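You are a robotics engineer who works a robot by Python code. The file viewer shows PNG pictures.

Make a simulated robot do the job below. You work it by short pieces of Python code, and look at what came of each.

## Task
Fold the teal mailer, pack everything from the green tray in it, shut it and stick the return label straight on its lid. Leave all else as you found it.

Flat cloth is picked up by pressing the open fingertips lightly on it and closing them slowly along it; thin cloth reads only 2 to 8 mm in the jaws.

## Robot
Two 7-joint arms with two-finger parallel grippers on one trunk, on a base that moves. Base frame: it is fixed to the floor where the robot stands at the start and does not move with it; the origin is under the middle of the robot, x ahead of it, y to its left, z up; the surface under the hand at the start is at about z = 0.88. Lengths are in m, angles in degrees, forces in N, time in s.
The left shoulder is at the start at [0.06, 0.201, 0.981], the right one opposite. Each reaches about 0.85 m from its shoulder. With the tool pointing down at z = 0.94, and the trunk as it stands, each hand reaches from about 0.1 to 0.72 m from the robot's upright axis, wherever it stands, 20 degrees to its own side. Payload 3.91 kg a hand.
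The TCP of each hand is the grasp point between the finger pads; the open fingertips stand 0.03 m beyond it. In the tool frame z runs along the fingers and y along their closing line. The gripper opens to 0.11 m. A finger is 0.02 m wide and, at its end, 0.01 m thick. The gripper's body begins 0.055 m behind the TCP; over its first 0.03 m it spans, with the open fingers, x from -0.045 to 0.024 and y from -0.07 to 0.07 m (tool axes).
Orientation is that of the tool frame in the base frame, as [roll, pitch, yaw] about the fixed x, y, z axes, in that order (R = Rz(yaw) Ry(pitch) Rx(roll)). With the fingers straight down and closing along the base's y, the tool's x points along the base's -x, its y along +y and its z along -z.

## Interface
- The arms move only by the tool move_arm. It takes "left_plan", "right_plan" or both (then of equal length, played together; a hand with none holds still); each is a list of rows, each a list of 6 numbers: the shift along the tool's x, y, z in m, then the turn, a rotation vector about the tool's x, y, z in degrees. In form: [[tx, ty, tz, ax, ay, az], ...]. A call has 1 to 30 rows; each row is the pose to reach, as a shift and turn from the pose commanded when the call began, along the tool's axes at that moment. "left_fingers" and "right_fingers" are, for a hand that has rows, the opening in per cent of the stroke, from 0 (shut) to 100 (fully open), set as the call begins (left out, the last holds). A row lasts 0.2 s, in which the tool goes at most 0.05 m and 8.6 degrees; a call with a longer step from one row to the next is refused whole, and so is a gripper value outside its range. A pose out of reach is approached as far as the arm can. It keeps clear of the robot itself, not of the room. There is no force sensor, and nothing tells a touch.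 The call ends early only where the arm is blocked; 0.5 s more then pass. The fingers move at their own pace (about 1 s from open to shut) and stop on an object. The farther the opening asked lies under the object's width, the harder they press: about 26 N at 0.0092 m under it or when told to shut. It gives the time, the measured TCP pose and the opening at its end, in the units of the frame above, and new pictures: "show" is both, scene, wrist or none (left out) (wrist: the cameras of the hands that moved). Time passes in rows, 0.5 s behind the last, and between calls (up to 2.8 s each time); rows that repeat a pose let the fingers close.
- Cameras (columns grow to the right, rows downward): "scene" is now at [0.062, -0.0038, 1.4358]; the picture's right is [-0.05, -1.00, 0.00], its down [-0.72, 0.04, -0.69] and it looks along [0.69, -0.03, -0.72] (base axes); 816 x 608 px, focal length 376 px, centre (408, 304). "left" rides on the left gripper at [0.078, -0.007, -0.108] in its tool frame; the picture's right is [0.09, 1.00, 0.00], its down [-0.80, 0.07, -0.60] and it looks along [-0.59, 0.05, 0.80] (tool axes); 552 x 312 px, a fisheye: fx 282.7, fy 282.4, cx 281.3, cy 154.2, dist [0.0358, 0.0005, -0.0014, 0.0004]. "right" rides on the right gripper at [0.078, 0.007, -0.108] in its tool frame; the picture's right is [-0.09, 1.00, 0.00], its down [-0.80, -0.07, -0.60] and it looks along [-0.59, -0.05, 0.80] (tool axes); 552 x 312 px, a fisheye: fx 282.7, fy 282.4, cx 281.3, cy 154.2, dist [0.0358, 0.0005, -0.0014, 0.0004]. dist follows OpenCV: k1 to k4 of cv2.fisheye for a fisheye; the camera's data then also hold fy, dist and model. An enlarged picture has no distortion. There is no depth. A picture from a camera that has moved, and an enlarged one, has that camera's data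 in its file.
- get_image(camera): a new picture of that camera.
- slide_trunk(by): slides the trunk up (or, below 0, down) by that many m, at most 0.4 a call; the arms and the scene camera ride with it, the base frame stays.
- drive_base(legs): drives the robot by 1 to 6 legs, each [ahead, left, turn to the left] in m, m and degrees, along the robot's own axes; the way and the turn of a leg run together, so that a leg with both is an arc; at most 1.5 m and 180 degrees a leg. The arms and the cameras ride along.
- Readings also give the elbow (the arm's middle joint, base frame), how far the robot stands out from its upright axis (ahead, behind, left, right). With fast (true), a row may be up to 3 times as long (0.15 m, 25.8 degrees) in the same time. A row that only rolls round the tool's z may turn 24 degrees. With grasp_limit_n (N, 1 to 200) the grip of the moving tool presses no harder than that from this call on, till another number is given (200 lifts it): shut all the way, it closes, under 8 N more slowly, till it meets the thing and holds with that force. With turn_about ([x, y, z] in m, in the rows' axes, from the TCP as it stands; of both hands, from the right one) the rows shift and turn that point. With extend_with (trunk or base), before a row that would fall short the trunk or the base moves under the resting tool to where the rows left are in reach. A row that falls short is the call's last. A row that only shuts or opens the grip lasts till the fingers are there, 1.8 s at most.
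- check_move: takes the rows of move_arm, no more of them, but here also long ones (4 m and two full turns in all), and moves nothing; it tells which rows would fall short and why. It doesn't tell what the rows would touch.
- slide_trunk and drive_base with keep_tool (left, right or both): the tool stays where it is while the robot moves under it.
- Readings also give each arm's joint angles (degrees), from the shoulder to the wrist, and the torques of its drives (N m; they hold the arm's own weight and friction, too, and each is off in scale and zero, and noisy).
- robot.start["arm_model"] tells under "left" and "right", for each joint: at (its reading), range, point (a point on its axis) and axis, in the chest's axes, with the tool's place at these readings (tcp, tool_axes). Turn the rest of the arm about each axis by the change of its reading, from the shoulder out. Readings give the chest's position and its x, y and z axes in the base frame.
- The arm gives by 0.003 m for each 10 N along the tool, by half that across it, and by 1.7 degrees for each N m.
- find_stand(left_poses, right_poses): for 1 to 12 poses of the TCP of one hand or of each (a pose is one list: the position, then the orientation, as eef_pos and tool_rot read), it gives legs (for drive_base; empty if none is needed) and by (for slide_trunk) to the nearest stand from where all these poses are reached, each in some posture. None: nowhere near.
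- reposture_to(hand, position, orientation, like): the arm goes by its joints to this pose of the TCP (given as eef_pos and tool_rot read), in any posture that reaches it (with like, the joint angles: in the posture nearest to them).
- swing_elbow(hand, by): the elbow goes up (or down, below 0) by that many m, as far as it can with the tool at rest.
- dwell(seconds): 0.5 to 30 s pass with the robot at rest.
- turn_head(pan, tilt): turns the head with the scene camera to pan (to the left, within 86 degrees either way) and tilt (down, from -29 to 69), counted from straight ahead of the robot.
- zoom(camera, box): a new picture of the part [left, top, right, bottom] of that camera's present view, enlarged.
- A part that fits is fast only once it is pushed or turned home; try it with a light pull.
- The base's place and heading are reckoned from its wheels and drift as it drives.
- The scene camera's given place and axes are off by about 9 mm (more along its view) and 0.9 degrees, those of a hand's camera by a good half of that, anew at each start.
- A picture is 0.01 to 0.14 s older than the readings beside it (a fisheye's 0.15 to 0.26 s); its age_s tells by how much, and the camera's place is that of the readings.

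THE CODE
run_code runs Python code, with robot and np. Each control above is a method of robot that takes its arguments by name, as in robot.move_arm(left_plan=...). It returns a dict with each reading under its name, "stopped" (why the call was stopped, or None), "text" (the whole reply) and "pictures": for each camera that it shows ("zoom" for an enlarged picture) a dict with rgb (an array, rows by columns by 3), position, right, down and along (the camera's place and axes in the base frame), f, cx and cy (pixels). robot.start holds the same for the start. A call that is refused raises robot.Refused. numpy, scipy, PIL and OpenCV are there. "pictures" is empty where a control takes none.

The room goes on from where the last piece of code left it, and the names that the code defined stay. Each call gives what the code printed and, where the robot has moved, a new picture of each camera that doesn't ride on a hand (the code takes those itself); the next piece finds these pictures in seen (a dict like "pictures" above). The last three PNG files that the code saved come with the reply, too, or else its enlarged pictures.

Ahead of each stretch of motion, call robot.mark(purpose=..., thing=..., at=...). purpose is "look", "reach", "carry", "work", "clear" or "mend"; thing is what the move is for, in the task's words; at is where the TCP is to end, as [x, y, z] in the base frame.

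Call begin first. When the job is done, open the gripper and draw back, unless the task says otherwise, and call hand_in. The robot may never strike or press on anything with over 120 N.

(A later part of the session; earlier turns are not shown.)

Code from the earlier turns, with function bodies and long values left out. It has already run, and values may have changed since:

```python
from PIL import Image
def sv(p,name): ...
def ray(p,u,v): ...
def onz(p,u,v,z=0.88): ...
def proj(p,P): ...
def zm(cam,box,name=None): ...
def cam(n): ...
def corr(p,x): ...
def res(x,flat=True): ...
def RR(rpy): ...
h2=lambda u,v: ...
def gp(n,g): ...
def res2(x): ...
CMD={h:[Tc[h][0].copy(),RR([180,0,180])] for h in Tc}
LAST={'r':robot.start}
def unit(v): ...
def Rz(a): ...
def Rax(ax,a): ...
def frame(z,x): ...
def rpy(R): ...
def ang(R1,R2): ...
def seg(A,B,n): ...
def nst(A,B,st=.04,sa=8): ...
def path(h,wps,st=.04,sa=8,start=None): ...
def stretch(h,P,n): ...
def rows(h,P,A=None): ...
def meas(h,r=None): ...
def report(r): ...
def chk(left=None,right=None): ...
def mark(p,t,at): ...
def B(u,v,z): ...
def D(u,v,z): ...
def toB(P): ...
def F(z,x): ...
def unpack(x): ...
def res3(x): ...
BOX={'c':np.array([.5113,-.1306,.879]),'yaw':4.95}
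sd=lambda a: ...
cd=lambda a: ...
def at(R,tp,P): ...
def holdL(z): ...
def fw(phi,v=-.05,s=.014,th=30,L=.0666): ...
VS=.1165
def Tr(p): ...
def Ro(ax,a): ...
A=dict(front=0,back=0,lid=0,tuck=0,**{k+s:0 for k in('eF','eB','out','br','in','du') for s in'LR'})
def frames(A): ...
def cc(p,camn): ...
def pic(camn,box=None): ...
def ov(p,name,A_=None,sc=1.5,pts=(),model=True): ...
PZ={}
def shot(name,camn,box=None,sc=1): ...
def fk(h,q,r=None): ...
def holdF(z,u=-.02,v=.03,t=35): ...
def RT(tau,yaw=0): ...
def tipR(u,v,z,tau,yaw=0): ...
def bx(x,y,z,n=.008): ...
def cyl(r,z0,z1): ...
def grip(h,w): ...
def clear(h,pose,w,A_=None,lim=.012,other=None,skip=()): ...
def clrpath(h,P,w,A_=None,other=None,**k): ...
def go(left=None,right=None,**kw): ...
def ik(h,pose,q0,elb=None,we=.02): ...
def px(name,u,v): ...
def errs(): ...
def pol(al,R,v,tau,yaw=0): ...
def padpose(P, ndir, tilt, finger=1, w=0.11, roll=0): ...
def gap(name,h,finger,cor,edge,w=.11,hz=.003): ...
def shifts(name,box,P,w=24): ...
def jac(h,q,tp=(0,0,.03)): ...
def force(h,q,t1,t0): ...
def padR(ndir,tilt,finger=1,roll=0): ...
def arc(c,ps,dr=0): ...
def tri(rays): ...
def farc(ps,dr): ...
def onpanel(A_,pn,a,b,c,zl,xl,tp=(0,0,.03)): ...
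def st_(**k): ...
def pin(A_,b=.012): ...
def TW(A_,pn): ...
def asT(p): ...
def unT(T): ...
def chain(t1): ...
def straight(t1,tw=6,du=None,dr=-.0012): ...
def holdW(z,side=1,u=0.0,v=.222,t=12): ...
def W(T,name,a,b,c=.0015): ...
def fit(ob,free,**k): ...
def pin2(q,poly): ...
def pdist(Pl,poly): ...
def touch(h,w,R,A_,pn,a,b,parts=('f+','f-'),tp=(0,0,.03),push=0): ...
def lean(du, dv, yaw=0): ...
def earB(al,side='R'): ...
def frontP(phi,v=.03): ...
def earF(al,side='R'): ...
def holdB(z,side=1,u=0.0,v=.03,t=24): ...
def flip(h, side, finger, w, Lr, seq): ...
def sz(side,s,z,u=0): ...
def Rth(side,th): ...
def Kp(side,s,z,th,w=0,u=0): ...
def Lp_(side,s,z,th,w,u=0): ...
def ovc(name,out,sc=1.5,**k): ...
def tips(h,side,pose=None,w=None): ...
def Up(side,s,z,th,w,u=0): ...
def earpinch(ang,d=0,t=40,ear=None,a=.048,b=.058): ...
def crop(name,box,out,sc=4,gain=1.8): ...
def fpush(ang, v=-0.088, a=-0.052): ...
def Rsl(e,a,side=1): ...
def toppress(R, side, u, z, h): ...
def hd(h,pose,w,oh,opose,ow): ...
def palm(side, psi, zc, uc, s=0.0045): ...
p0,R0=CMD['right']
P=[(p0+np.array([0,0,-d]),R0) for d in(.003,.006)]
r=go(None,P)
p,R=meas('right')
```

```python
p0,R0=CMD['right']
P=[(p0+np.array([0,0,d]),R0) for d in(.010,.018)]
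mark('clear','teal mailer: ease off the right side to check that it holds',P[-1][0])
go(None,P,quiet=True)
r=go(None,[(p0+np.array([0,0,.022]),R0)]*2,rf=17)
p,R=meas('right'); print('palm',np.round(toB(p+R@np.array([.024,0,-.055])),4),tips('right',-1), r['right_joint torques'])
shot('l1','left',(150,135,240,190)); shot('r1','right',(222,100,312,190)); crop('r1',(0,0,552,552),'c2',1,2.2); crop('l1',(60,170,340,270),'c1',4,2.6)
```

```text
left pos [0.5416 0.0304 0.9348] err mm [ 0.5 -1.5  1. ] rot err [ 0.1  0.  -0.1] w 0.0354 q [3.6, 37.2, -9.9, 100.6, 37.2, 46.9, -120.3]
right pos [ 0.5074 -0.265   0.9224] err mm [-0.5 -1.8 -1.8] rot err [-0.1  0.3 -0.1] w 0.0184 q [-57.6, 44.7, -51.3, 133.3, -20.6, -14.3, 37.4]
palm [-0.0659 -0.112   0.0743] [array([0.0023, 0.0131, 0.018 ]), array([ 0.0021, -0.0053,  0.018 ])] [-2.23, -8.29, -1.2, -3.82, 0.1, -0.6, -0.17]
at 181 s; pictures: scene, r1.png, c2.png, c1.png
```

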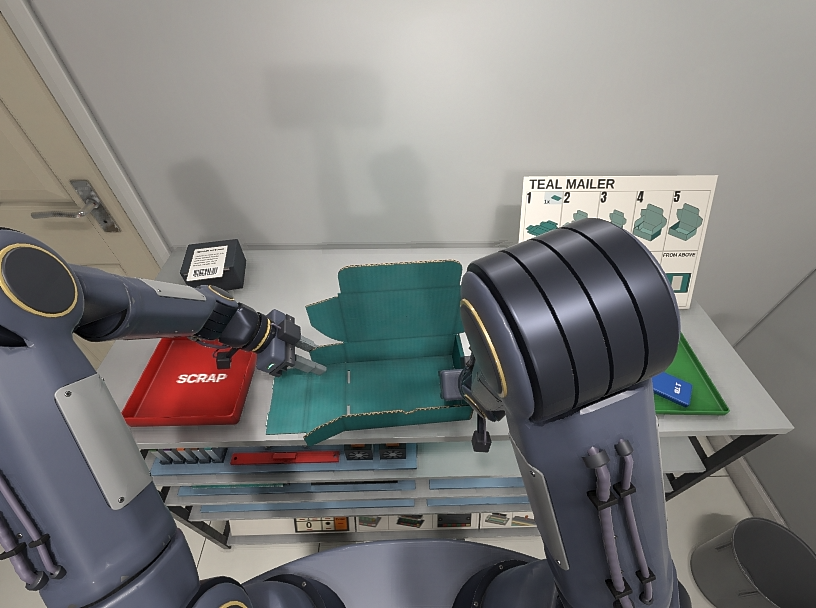

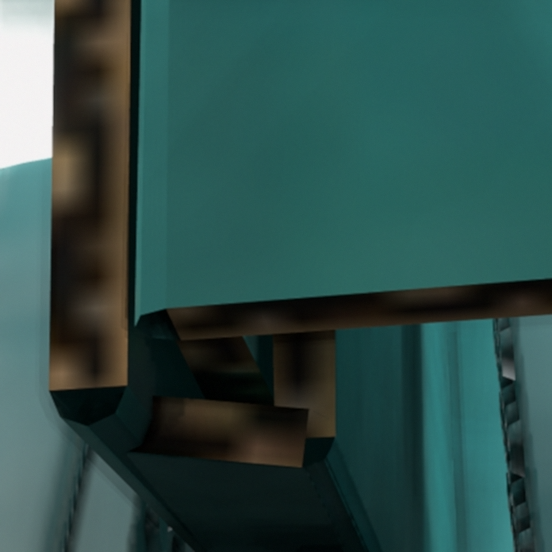

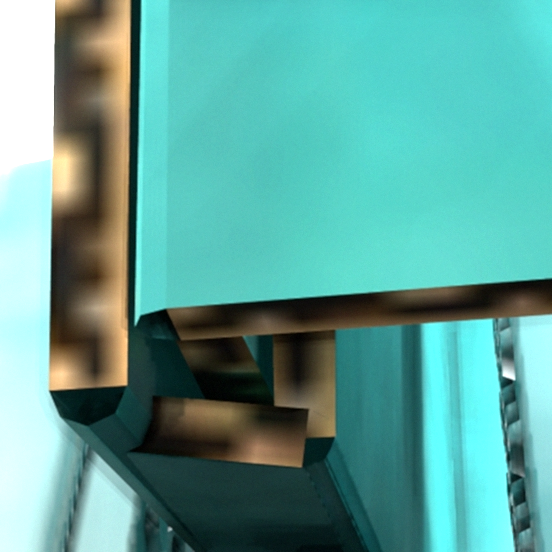

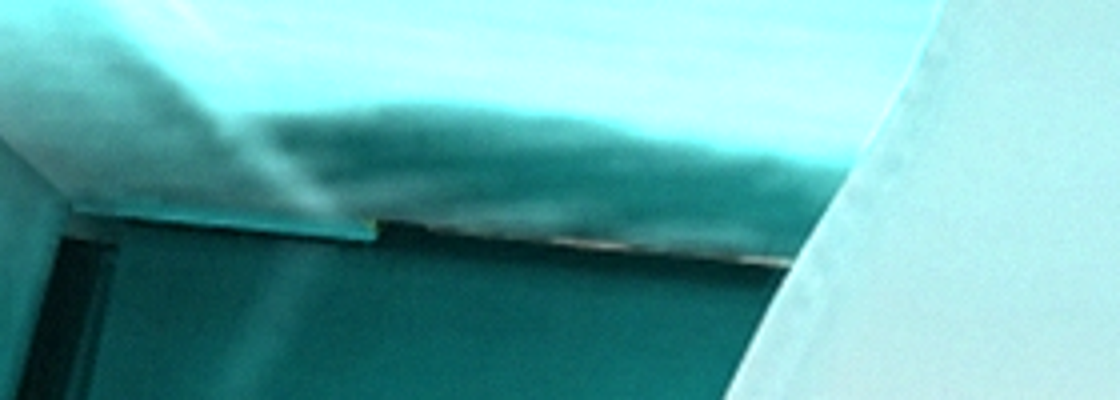

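```python
A.update(outR=90,brR=84,inR=96,eFR=90.5,eBR=90.5)
shot('z3','scene',(250,250,530,460)); shot('l0','left',sc=2); ovc('z3','o1',1.5); ovc('l0','o2',2)
```

```text
at 181 s; pictures: l0.png, o1.png, o2.png
```

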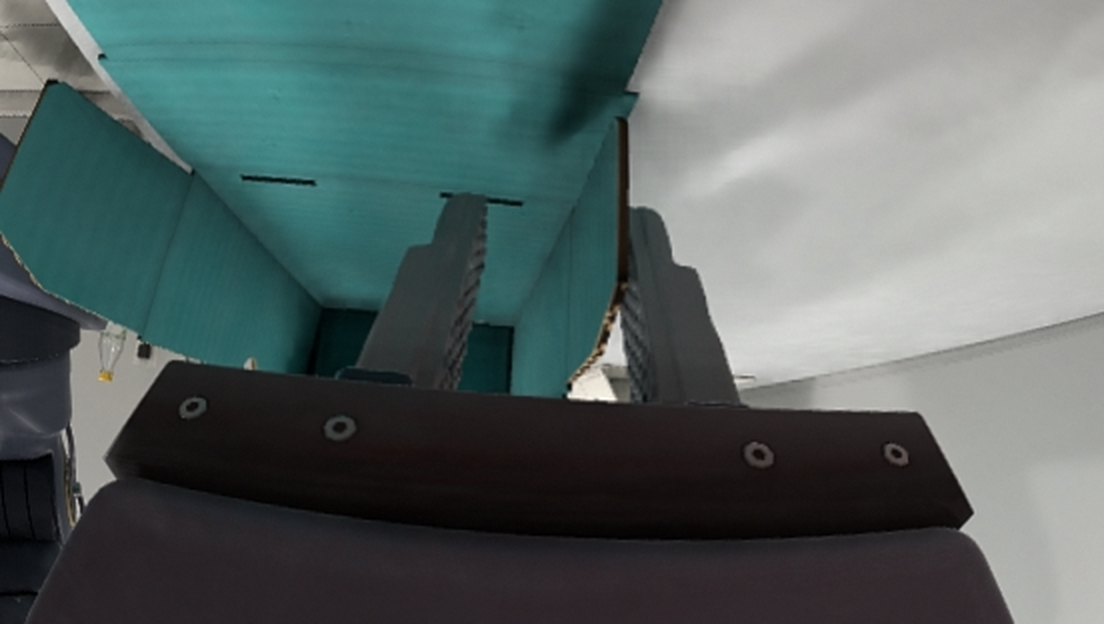

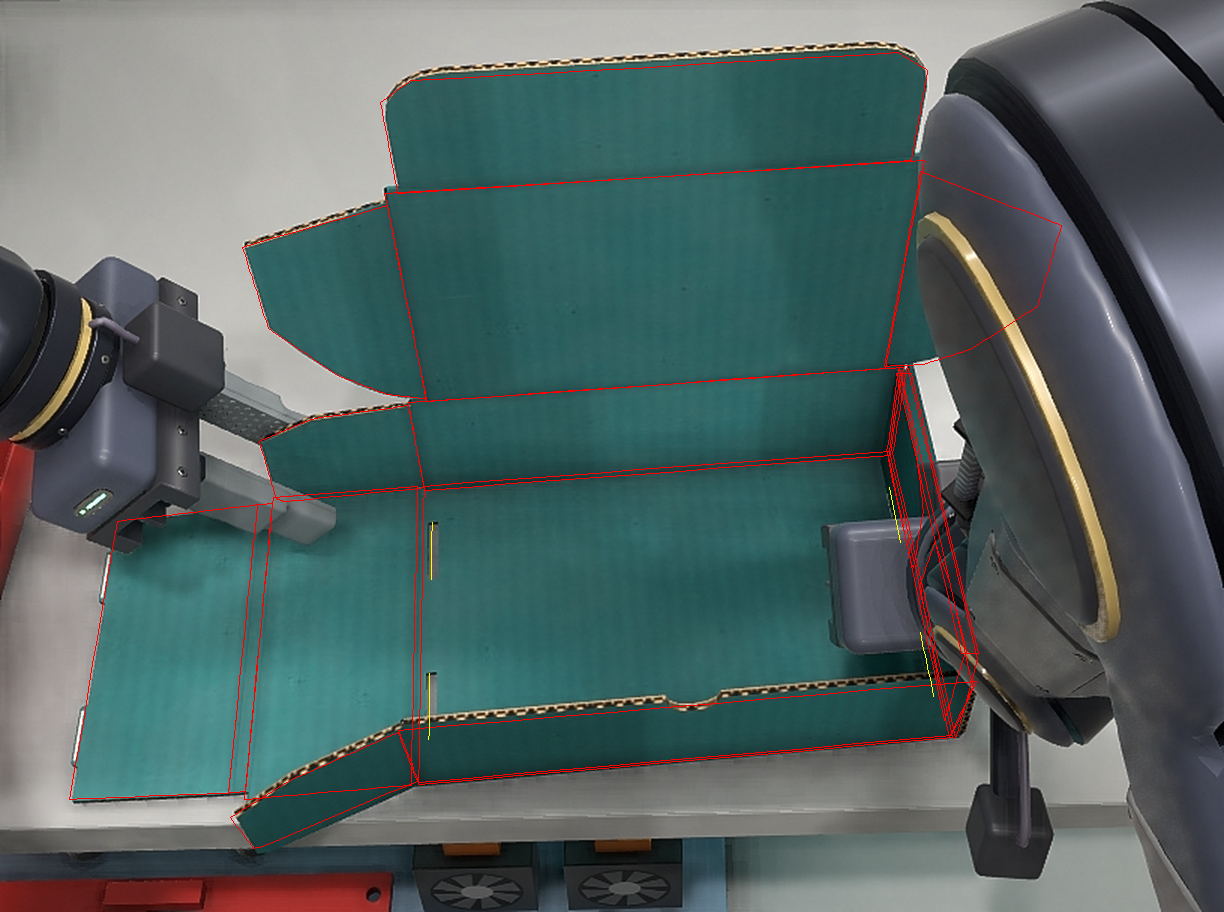

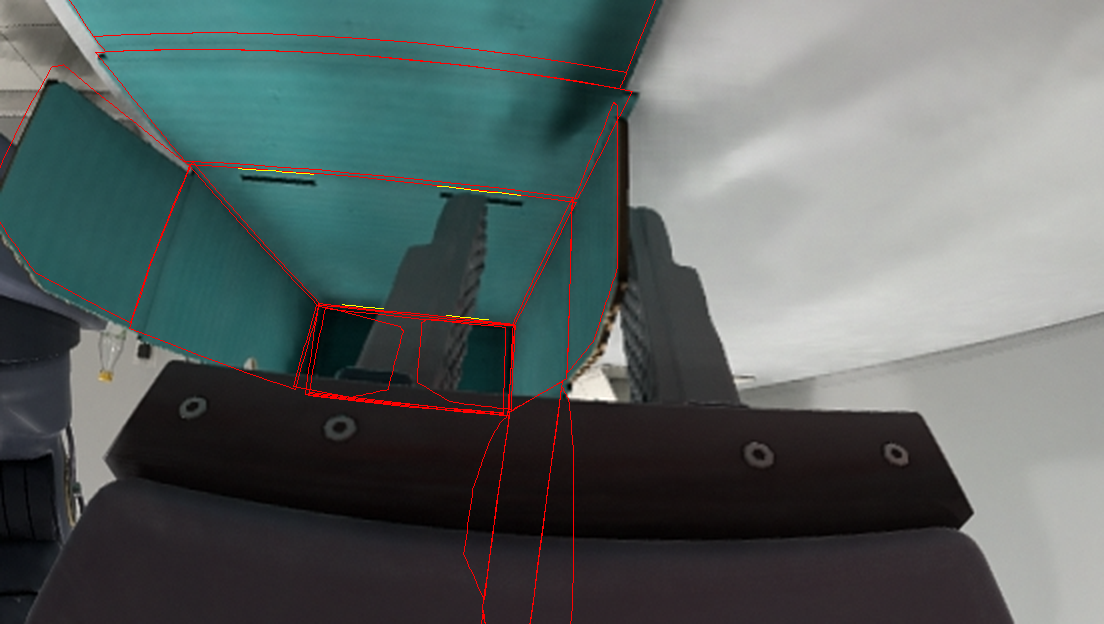

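```python
fit([('z3','front',0,-.1134,957/1.5,737/1.5,-1),('z3','front',-.0666,.1134,403/1.5,722/1.5),('z3','front',-.0666,None,900/1.5,680/1.5),('z3','inL',-.0682,.065,72/1.5,801/1.5),('z3','base',.0735,None,800/1.5,463/1.5,1),('z3','back',.0666,None,600/1.5,388/1.5,1),
('z3','base',.0547,.1095,434/1.5,522/1.5),('l0','base',-.0547,.1095,242,178),('l0','base',.0547,.1095,522,204),('z3','lid',.144,None,600/1.5,176/1.5,1),('z3','eBL',.049,.0693,260/1.5,439/1.5),('z3','eFL',-.049,.0693,236/1.5,814/1.5)],['front','back','lid','eBL','eFL'])
wE=.035
def earB2(al):
    R=lean(np.interp(al,[0,45,90,130,169],[0,-8,-14,-17,-19]),np.interp(al,[0,45,90,130,169],[40,34,20,10,4]),np.interp(al,[0,45,100,169],[-84,-50,-5,0]))
    return touch('left',wE,R,st_(eBL=al),'eBL',np.interp(al,[0,60],[.028,.022]),np.interp(al,[0,45,90,130,169],[.043,.048,.051,.053,.052]),parts=('f+',),tp=(0,wE/2+.004,.03))
als=[10,22,35,48,62,76,90,104,118,132,146,158,169]
print(np.round(toB(CMD['left'][0]),3))
for al in als:
    p_=earB2(al); print(al,np.round(toB(p_[0]),3),clear('left',p_,wE,A_=st_(eBL=al),other=('right',meas('right'),.01)))
chk([earB2(a) for a in als],None)
```

```text
shift mm,deg [ 0.8 -1.4  0.3] {'front': 84.2, 'back': 88.4, 'lid': 4.9, 'eBL': 0.5, 'eFL': -19.4} res mm [-0.4  1.2  0.2  0.4  0.5  0.9 -0.4  2.1 -0.   0.1 -0.7 -1.  -1.6 -0.7 -1.3  0.   0.8  0.1 -0.1  0. ]
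{'c': array([ 0.508 , -0.153 ,  0.8797]), 'yaw': 7.876296281661526}
[0.058 0.179 0.054]
10 [0.053 0.172 0.055] {'f+:eBL': 0, 'body:duL': 10}
22 [0.044 0.168 0.056] {'f+:eBL': 0, 'body:duL': 10}
35 [0.034 0.162 0.057] {'f+:eBL': 0, 'body:duL': 11}
48 [0.025 0.152 0.057] {'f+:eBL': 0}
62 [0.018 0.139 0.057] {'f+:eBL': 0}
76 [0.014 0.125 0.058] {'f+:eBL': 0}
90 [0.013 0.11  0.059] {'f+:eBL': 0}
104 [0.014 0.096 0.059] {'f+:eBL': 0}
118 [0.016 0.083 0.058] {'f+:eBL': 0}
132 [0.019 0.069 0.056] {'f+:eBL': 0}
146 [0.027 0.059 0.056] {'f+:eBL': 0}
158 [0.036 0.051 0.055] {'f+:eBL': 0, 'body:lid': 9}
169 [0.045 0.045 0.054] {'f+:back': 10, 'f+:eBL': 0, 'f-:back': 10, 'body:lid': 1}
every row is in reach
at 181 s; pictures: scene
```

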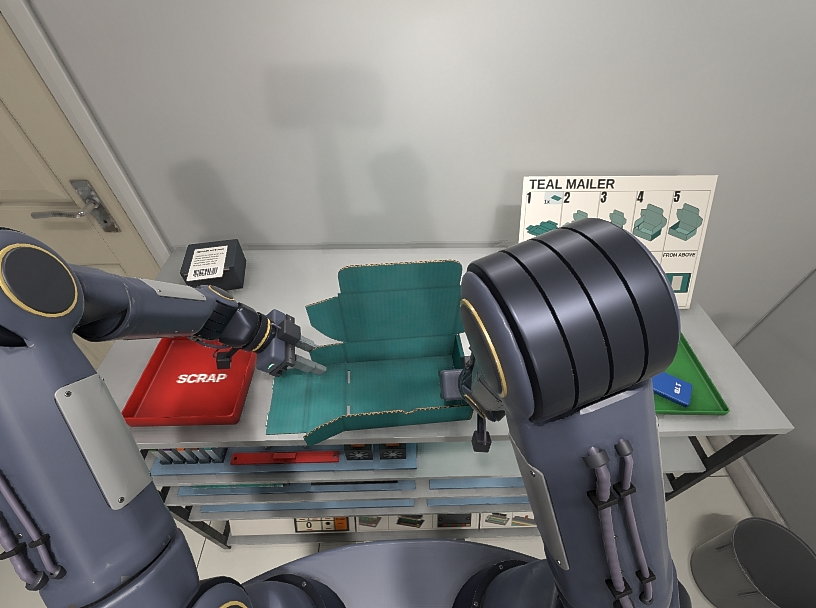

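```python
def earB2(al):
    R=lean(np.interp(al,[0,45,90,130,169],[0,-9,-15,-20,-25]),np.interp(al,[0,45,90,130,169],[41,35,20,10,4]),np.interp(al,[0,45,100,169],[-84,-50,-5,0]))
    return touch('left',wE,R,st_(eBL=al),'eBL',np.interp(al,[0,60],[.028,.022]),np.interp(al,[0,45,90,130,169],[.043,.048,.051,.053,.052]),parts=('f+',),tp=(0,wE/2+.004,.03))
for al in(146,158,168): print(al,clear('left',earB2(al),wE,A_=st_(eBL=al),other=('right',meas('right'),.01)))
p0,R0=CMD['right']
mark('reach','teal mailer: hold it by the finished right wall',p0-[0,0,.012])
go(None,[(p0+D(0,.001,-.006),R0),(p0+D(0,.001,-.012),R0)],rf=0,grasp_limit_n=18,quiet=True)
als=[10,22,35,48,62,76,90,104,118,132,146,157,164,168]
P=[earB2(a) for a in als]
mark('work','teal mailer: fold the left back ear in',P[-1][0])
go(P,None)
A['eBL']=168
shot('z3','scene',(250,250,530,460)); shot('l0','left',sc=2); ovc('z3','o1',1.5); ovc('l0','o2',2)
```

```text
146 {'f+:eBL': 0}
158 {'f+:eBL': 0}
168 {'f+:back': 11, 'f+:eBL': 0, 'f-:back': 11, 'body:lid': 11}
left pos [ 0.5415 -0.1047  0.9317] err mm [-1.3 -2.3 -0.8] rot err [-0.1  0.1 -0.4] w 0.0355 q [-63.5, 54.4, -48.9, 110.2, 39.0, 17.2, -3.3]
right pos [ 0.506  -0.2631  0.9175] err mm [-1.7 -0.8  5.3] rot err [-0.1  0.9  0.3] w 0.0094 q [-56.6, 45.7, -50.2, 132.9, -20.6, -14.8, 37.4]
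at 187 s; pictures: scene, l0.png, o1.png, o2.png
```

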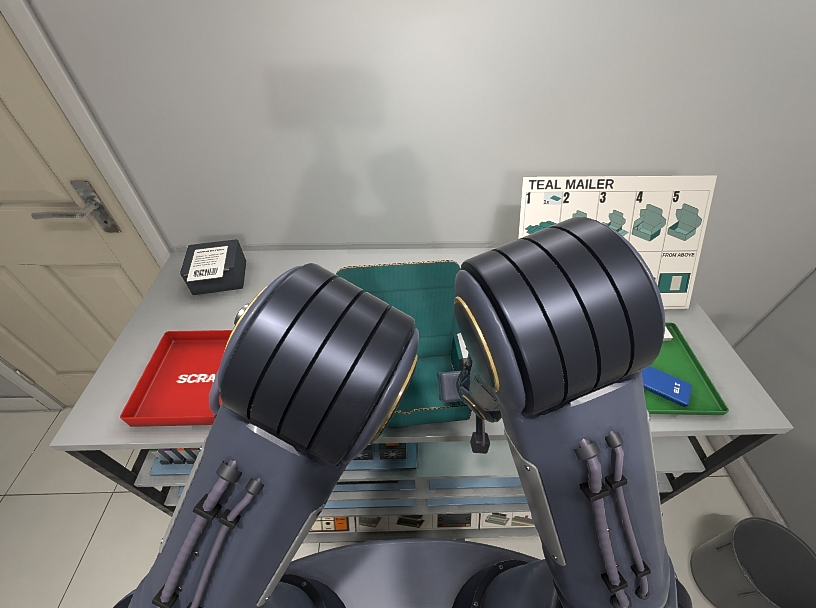

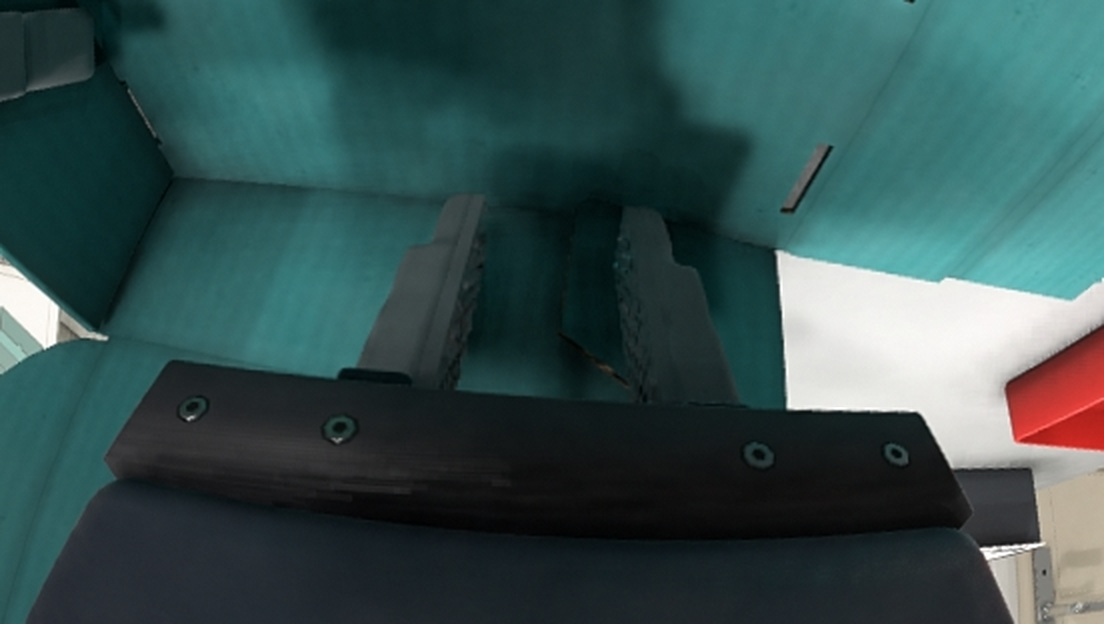

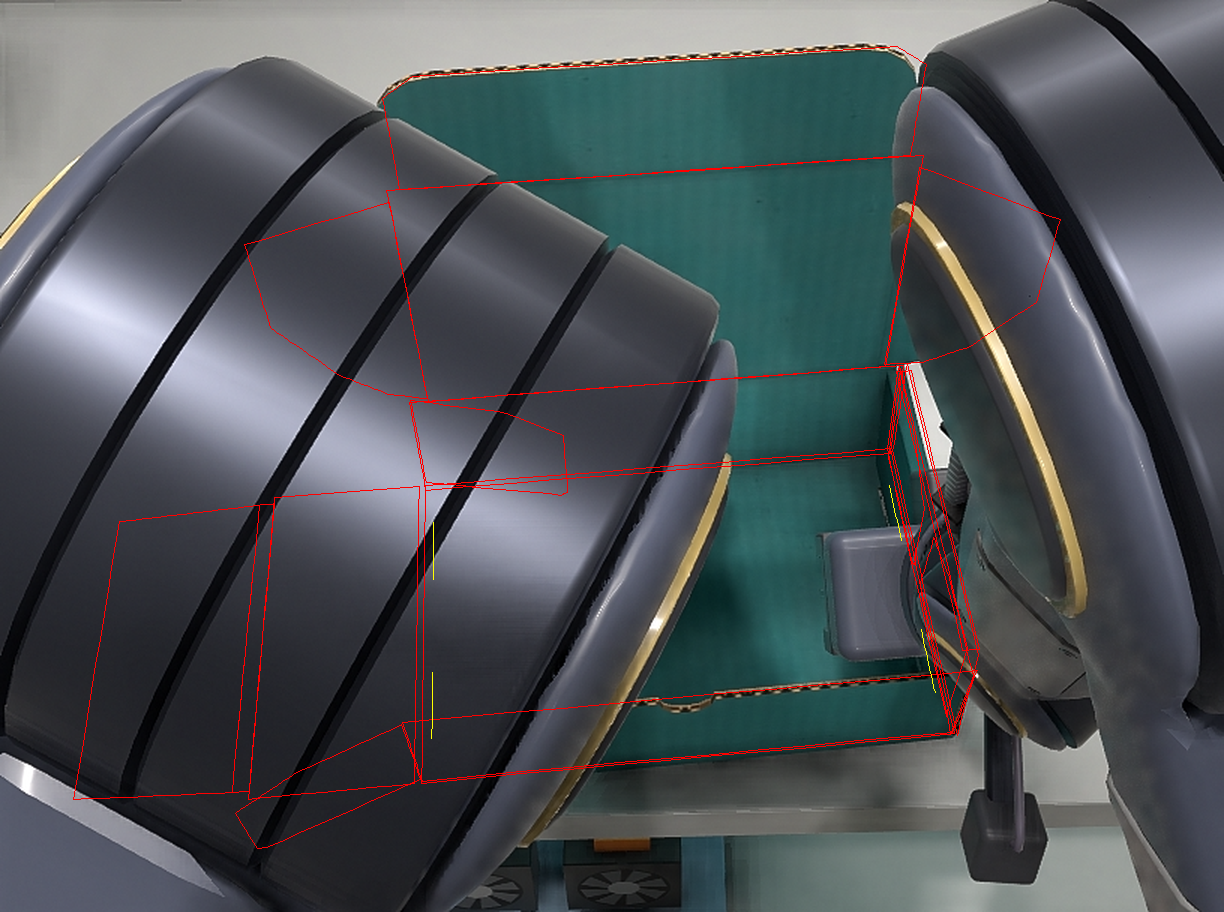

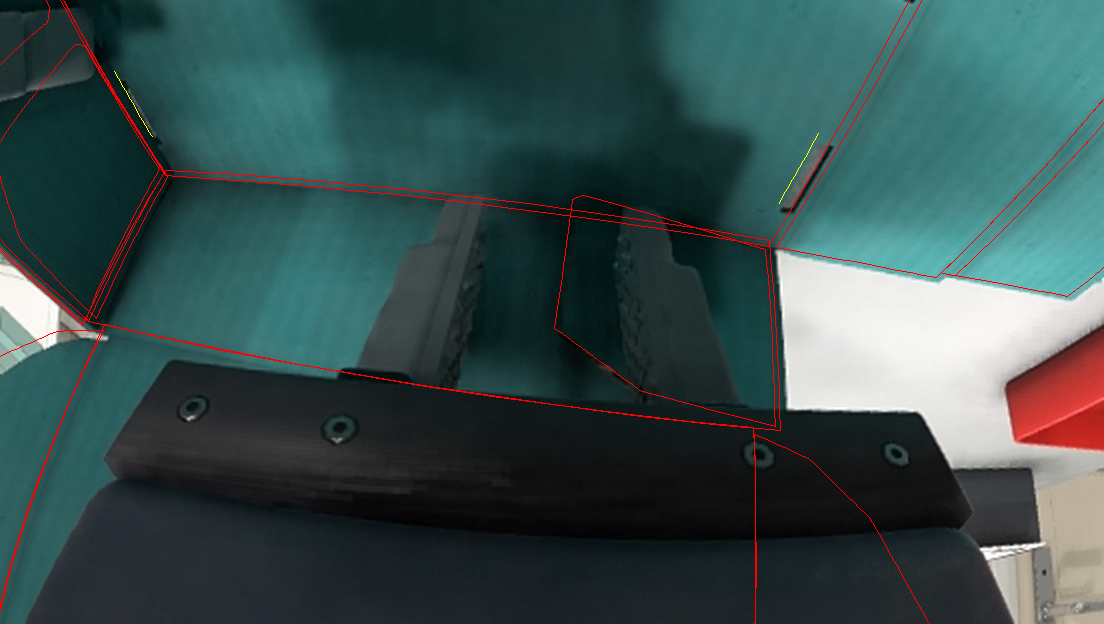

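```python
A['eBL']=88
p0,R0=CMD['left']
s=earF(-20,'L'); s=(s[0]+D(-.009,-.002,0),s[1])
mid=seg((p0,R0),s,3)
P1=path('left',[(p0-R0[:,2]*.03,R0),(p0-R0[:,2]*.062,R0),(B(-.05,.11,.118),mid[0][1]),(s[0]+D(.01,-.005,.062),mid[1][1]),(s[0]+D(-.003,0,.03),s[1]),s],st=.04)
als=[-12,2,18,34,50,66,82,98,114,130,144,156,164,168]
P2=[earF(a,'L') for a in als]
for p_ in P1: print(np.round(toB(p_[0]),3),clear('left',p_,.02,other=('right',meas('right'),.01)))
for a,p_ in zip(als,P2): print(a,np.round(toB(p_[0]),3),clear('left',p_,0,A_=st_(eFL=a),other=('right',meas('right'),.01)))
chk(P1+P2,None)
```

```text
[0.029 0.047 0.08 ] {}
[0.015 0.049 0.109] {}
[-0.006  0.07   0.112] {}
[-0.028  0.09   0.115] {}
[-0.05   0.11   0.118] {}
[-0.081  0.13   0.113] {}
[-0.112  0.15   0.108] {}
[-0.125  0.155  0.076] {'f+:eFL': 7}
[-0.122  0.155  0.046] {'f+:eFL': 7}
-12 [-0.105  0.162  0.047] {'f+:eFL': 0, 'f-:eFL': 2}
2 [-0.091  0.167  0.048] {'f+:eFL': 0, 'f-:eFL': 0}
18 [-0.079  0.17   0.049] {'f+:eFL': 3, 'f-:eFL': 0}
34 [-0.065  0.169  0.051] {'f+:eFL': 7, 'f-:eFL': 0}
50 [-0.051  0.164  0.052] {'f+:eFL': 9, 'f-:eFL': 0}
66 [-0.038  0.155  0.053] {'f+:eFL': 11, 'f-:eFL': 0}
82 [-0.027  0.14   0.054] {'f+:eFL': 11, 'f-:eFL': 0}
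98 [-0.022  0.125  0.054] {'f+:eFL': 10, 'f-:eFL': 0}
114 [-0.02   0.11   0.054] {'f+:eFL': 9, 'f-:eFL': 0}
130 [-0.022  0.094  0.054] {'f+:eFL': 7, 'f-:eFL': 0}
144 [-0.028  0.081  0.053] {'f+:eFL': 6, 'f-:eFL': 0}
156 [-0.037  0.071  0.053] {'f+:eFL': 4, 'f-:eFL': 0}
164 [-0.044  0.065  0.052] {'f+:eFL': 3, 'f-:eFL': 0}
168 [-0.047  0.062  0.051] {'f+:eFL': 2, 'f-:eFL': 0}
every row is in reach
at 187 s; pictures: scene
```

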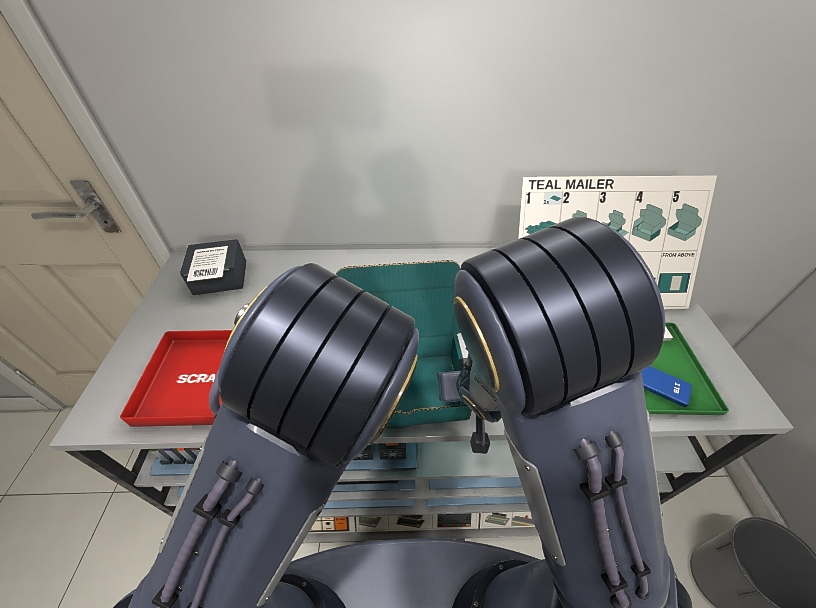

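```python
mark('reach','teal mailer: left front ear',P1[-1][0])
go(P1,None,lf=0,quiet=True)
mark('work','teal mailer: fold the left front ear in',P2[-1][0])
go(P2,None)
A['eFL']=168
shot('z3','scene',(250,250,530,460)); shot('l0','left',sc=2); ovc('z3','o1',1.5); ovc('l0','o2',2)
```

```text
left pos [ 0.453  -0.1014  0.9313] err mm [ 0.5 -3.7  0.2] rot err [ 0.1 -0.3 -0.1] w 0.0 q [-59.4, 53.6, -49.3, 104.4, 30.0, 55.8, 1.8]
right pos [ 0.5059 -0.2634  0.9174] err mm [-1.8 -1.1  5.2] rot err [-0.1  1.1  0.1] w 0.0094 q [-56.8, 45.5, -50.3, 132.9, -20.5, -14.3, 37.5]
at 193 s; pictures: scene, l0.png, o1.png, o2.png
```

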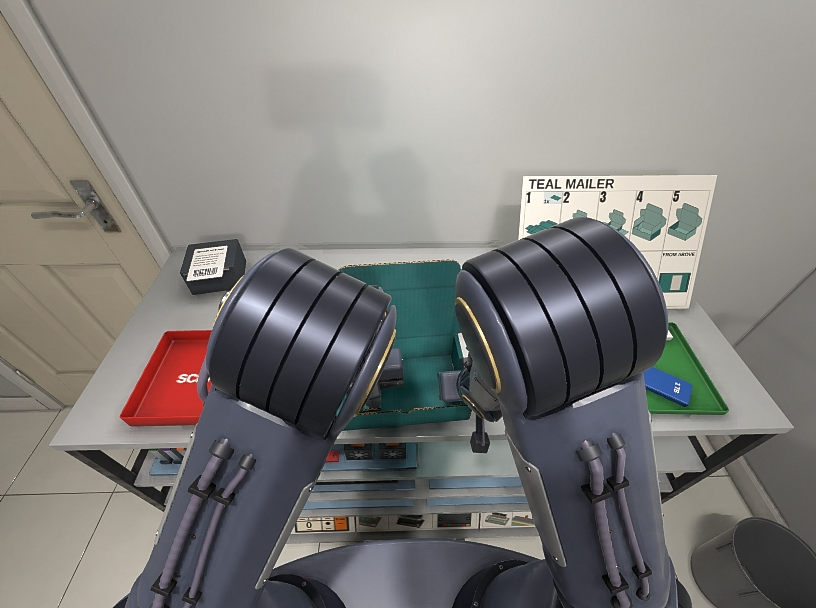

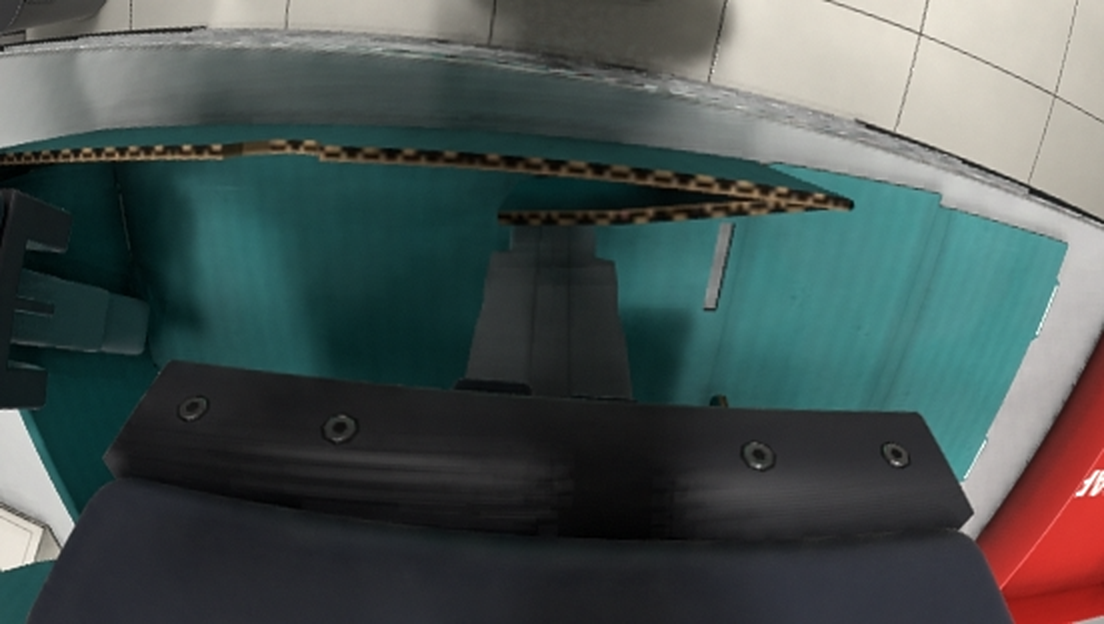

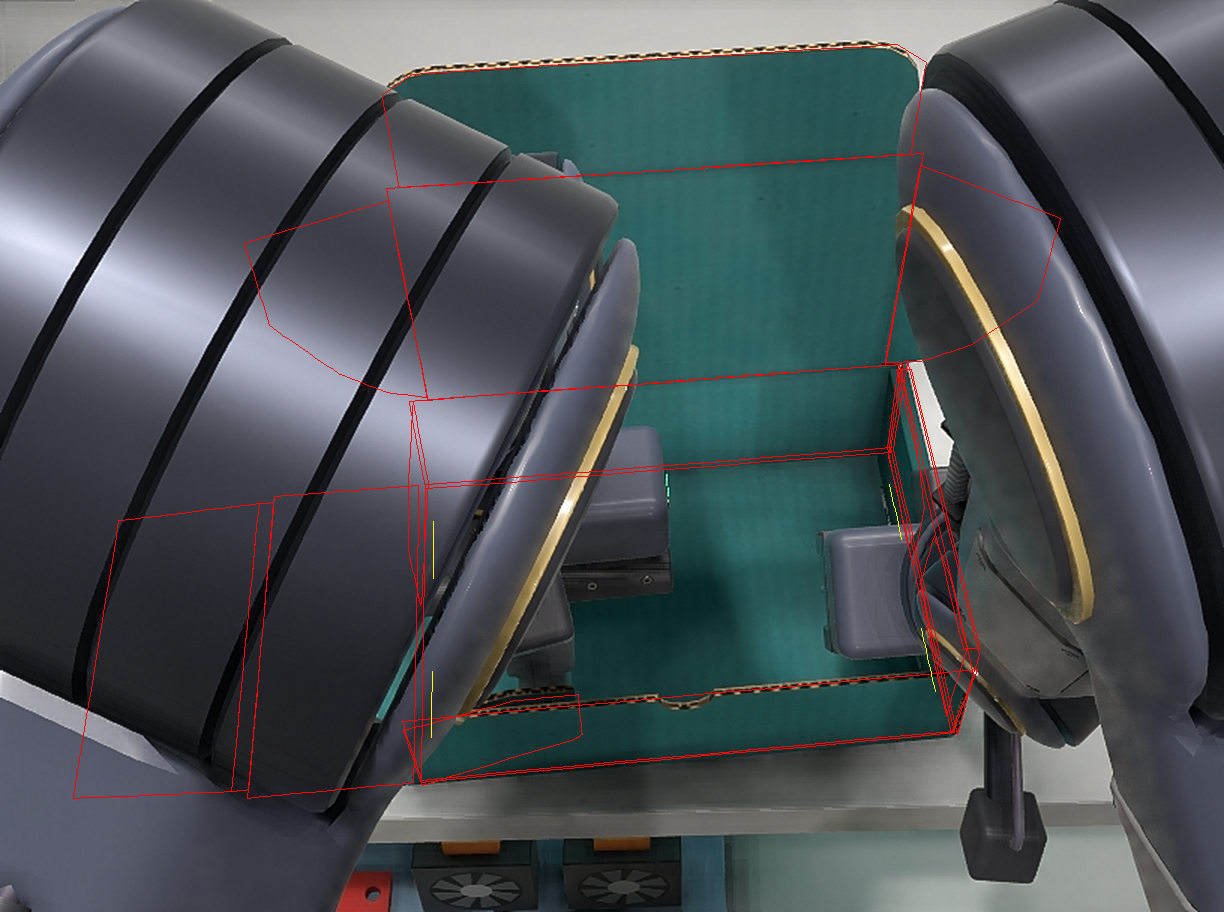

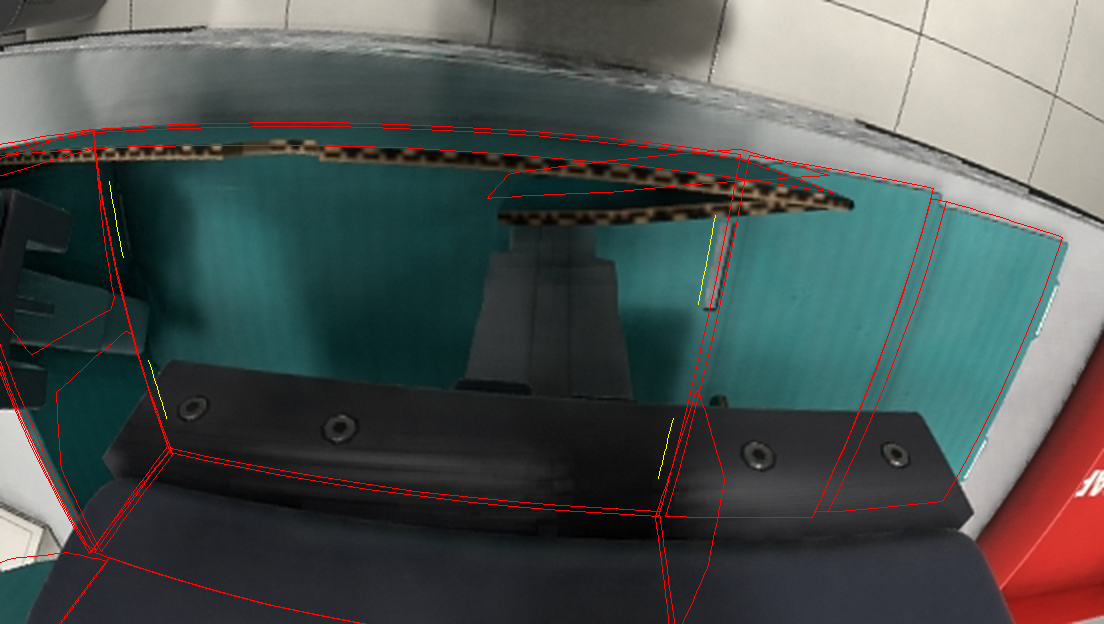

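```python
q=cc(PZ['s0'],'scene')
shot('zt','scene',(110,320,250,435))
qq=cc(PZ['zt'],'scene')
print([np.round(toB(onz(q,*uv,.8797+.03)),3) for uv in[(260,345),(240,416)]])
Image.fromarray(PZ['s0']['rgb'][320:440,180:300]).resize((720,720),Image.BICUBIC).save('c1.png')
```

```text
[array([0.114, 0.289, 0.03 ]), array([-0.043,  0.298,  0.03 ])]
at 193 s; pictures: zt.png, c1.png
```

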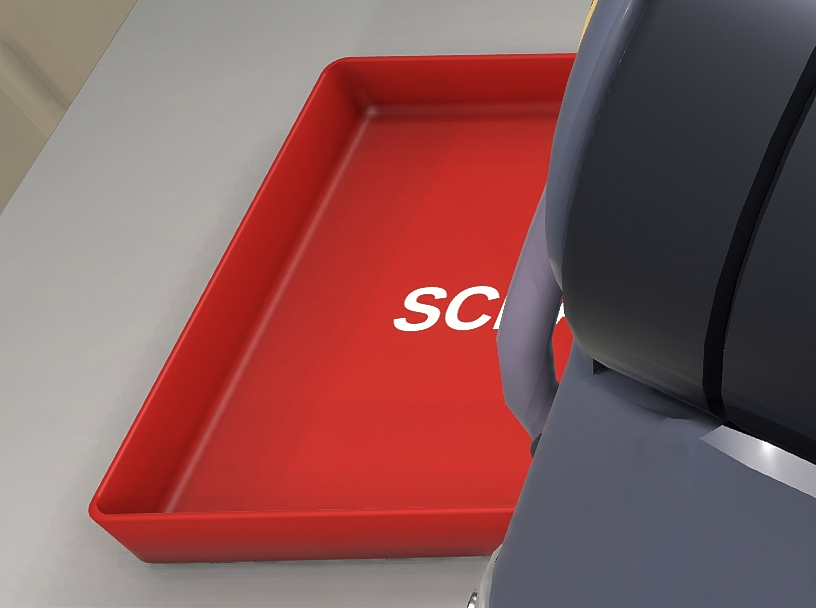

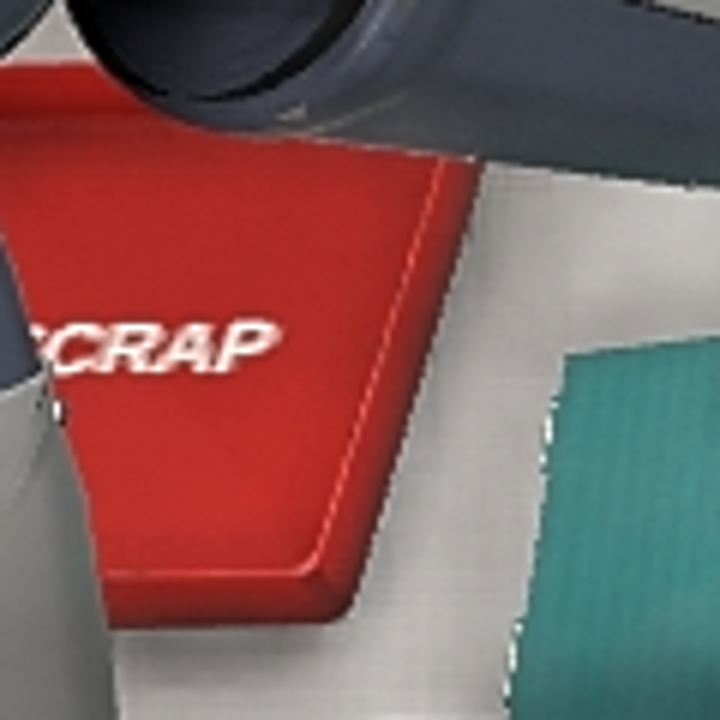

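```python
A['eFL']=87
OLD=dict(c=BOX['c'].copy(),yaw=BOX['yaw'])
shift=D(.008,-.05,0)
pr,Rr=CMD['right']; pr=pr+np.array([0,0,.0052+.001])
piv=B(0,-VS-.001,0)
def rolled(ang,f): 
    Q=Rax(D(1,0,0),ang); return (piv+Q@(pr-piv)+shift*f,Q@Rr)
p0,R0=CMD['left']
BOX['c']=OLD['c']+shift
pre=Kp(1,-.16,.075,38)
BOX['c']=OLD['c'].copy()
mid=seg((p0,R0),pre,4)
PL=[(p0-R0[:,2]*.03,R0),(p0-R0[:,2]*.06,R0),(B(-.03,.095,.122),mid[0][1]),(B(-.02,.135,.128),mid[0][1]),(B(-.01,.175,.13),mid[1][1]),(B(0,.21,.125),mid[2][1]),(B(.005,.24,.115),pre[1]),(B(.007,.252,.105),pre[1]),(B(.008,.255,.098),pre[1]),pre,pre]
PR=[tuple(CMD['right'])]*4+[(pr,Rr),rolled(1.5,.12),rolled(3.5,.35),rolled(5.5,.6),rolled(7.5,.82),rolled(9,.96),rolled(10,1)]
for p_ in PL: print(np.round(toB(p_[0]),3),clear('left',p_,0))
print(np.round(toB(rolled(10,1)[0]),3)); chk(PL,PR)
```

```text
[-0.042  0.063  0.081] {}
[-0.037  0.064  0.11 ] {}
[-0.03   0.095  0.122] {}
[-0.02   0.135  0.128] {}
[-0.01   0.175  0.13 ] {}
[-0.     0.21   0.125] {}
[0.005 0.24  0.115] {}
[0.007 0.252 0.105] {}
[0.008 0.255 0.098] {}
[0.008 0.253 0.092] {}
[0.008 0.253 0.092] {}
[-0.007 -0.165  0.04 ]
every row is in reach
at 193 s; pictures: scene
```

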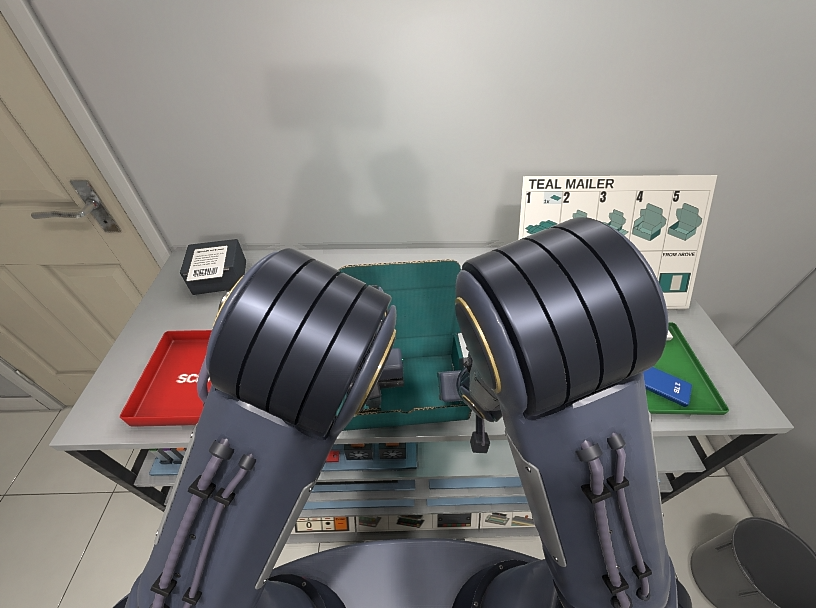

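```python
mark('reach','teal mailer: left wing (the right hand tips the box to raise its edge)',PL[-1][0])
go(PL,PR)
BOX['c']=OLD['c']+shift
shot('z3','scene',(250,230,570,470)); shot('l0','left',sc=2); ovc('z3','o1',1.5)
```

```text
left pos [0.4818 0.0965 0.9717] err mm [ 0.5 -2.1 -0.5] rot err [-0.1  0.1 -0.1] w 0.0 q [-15.0, 33.7, -46.1, 103.4, 44.3, 67.4, -48.3]
right pos [ 0.5226 -0.321   0.9184] err mm [-0.8 -3.5 -1. ] rot err [-0.4  0.5 -0.1] w 0.0094 q [-29.8, 32.6, -39.2, 132.4, -39.4, -18.3, 38.1]
at 196 s; pictures: scene, z3.png, l0.png, o1.png
```

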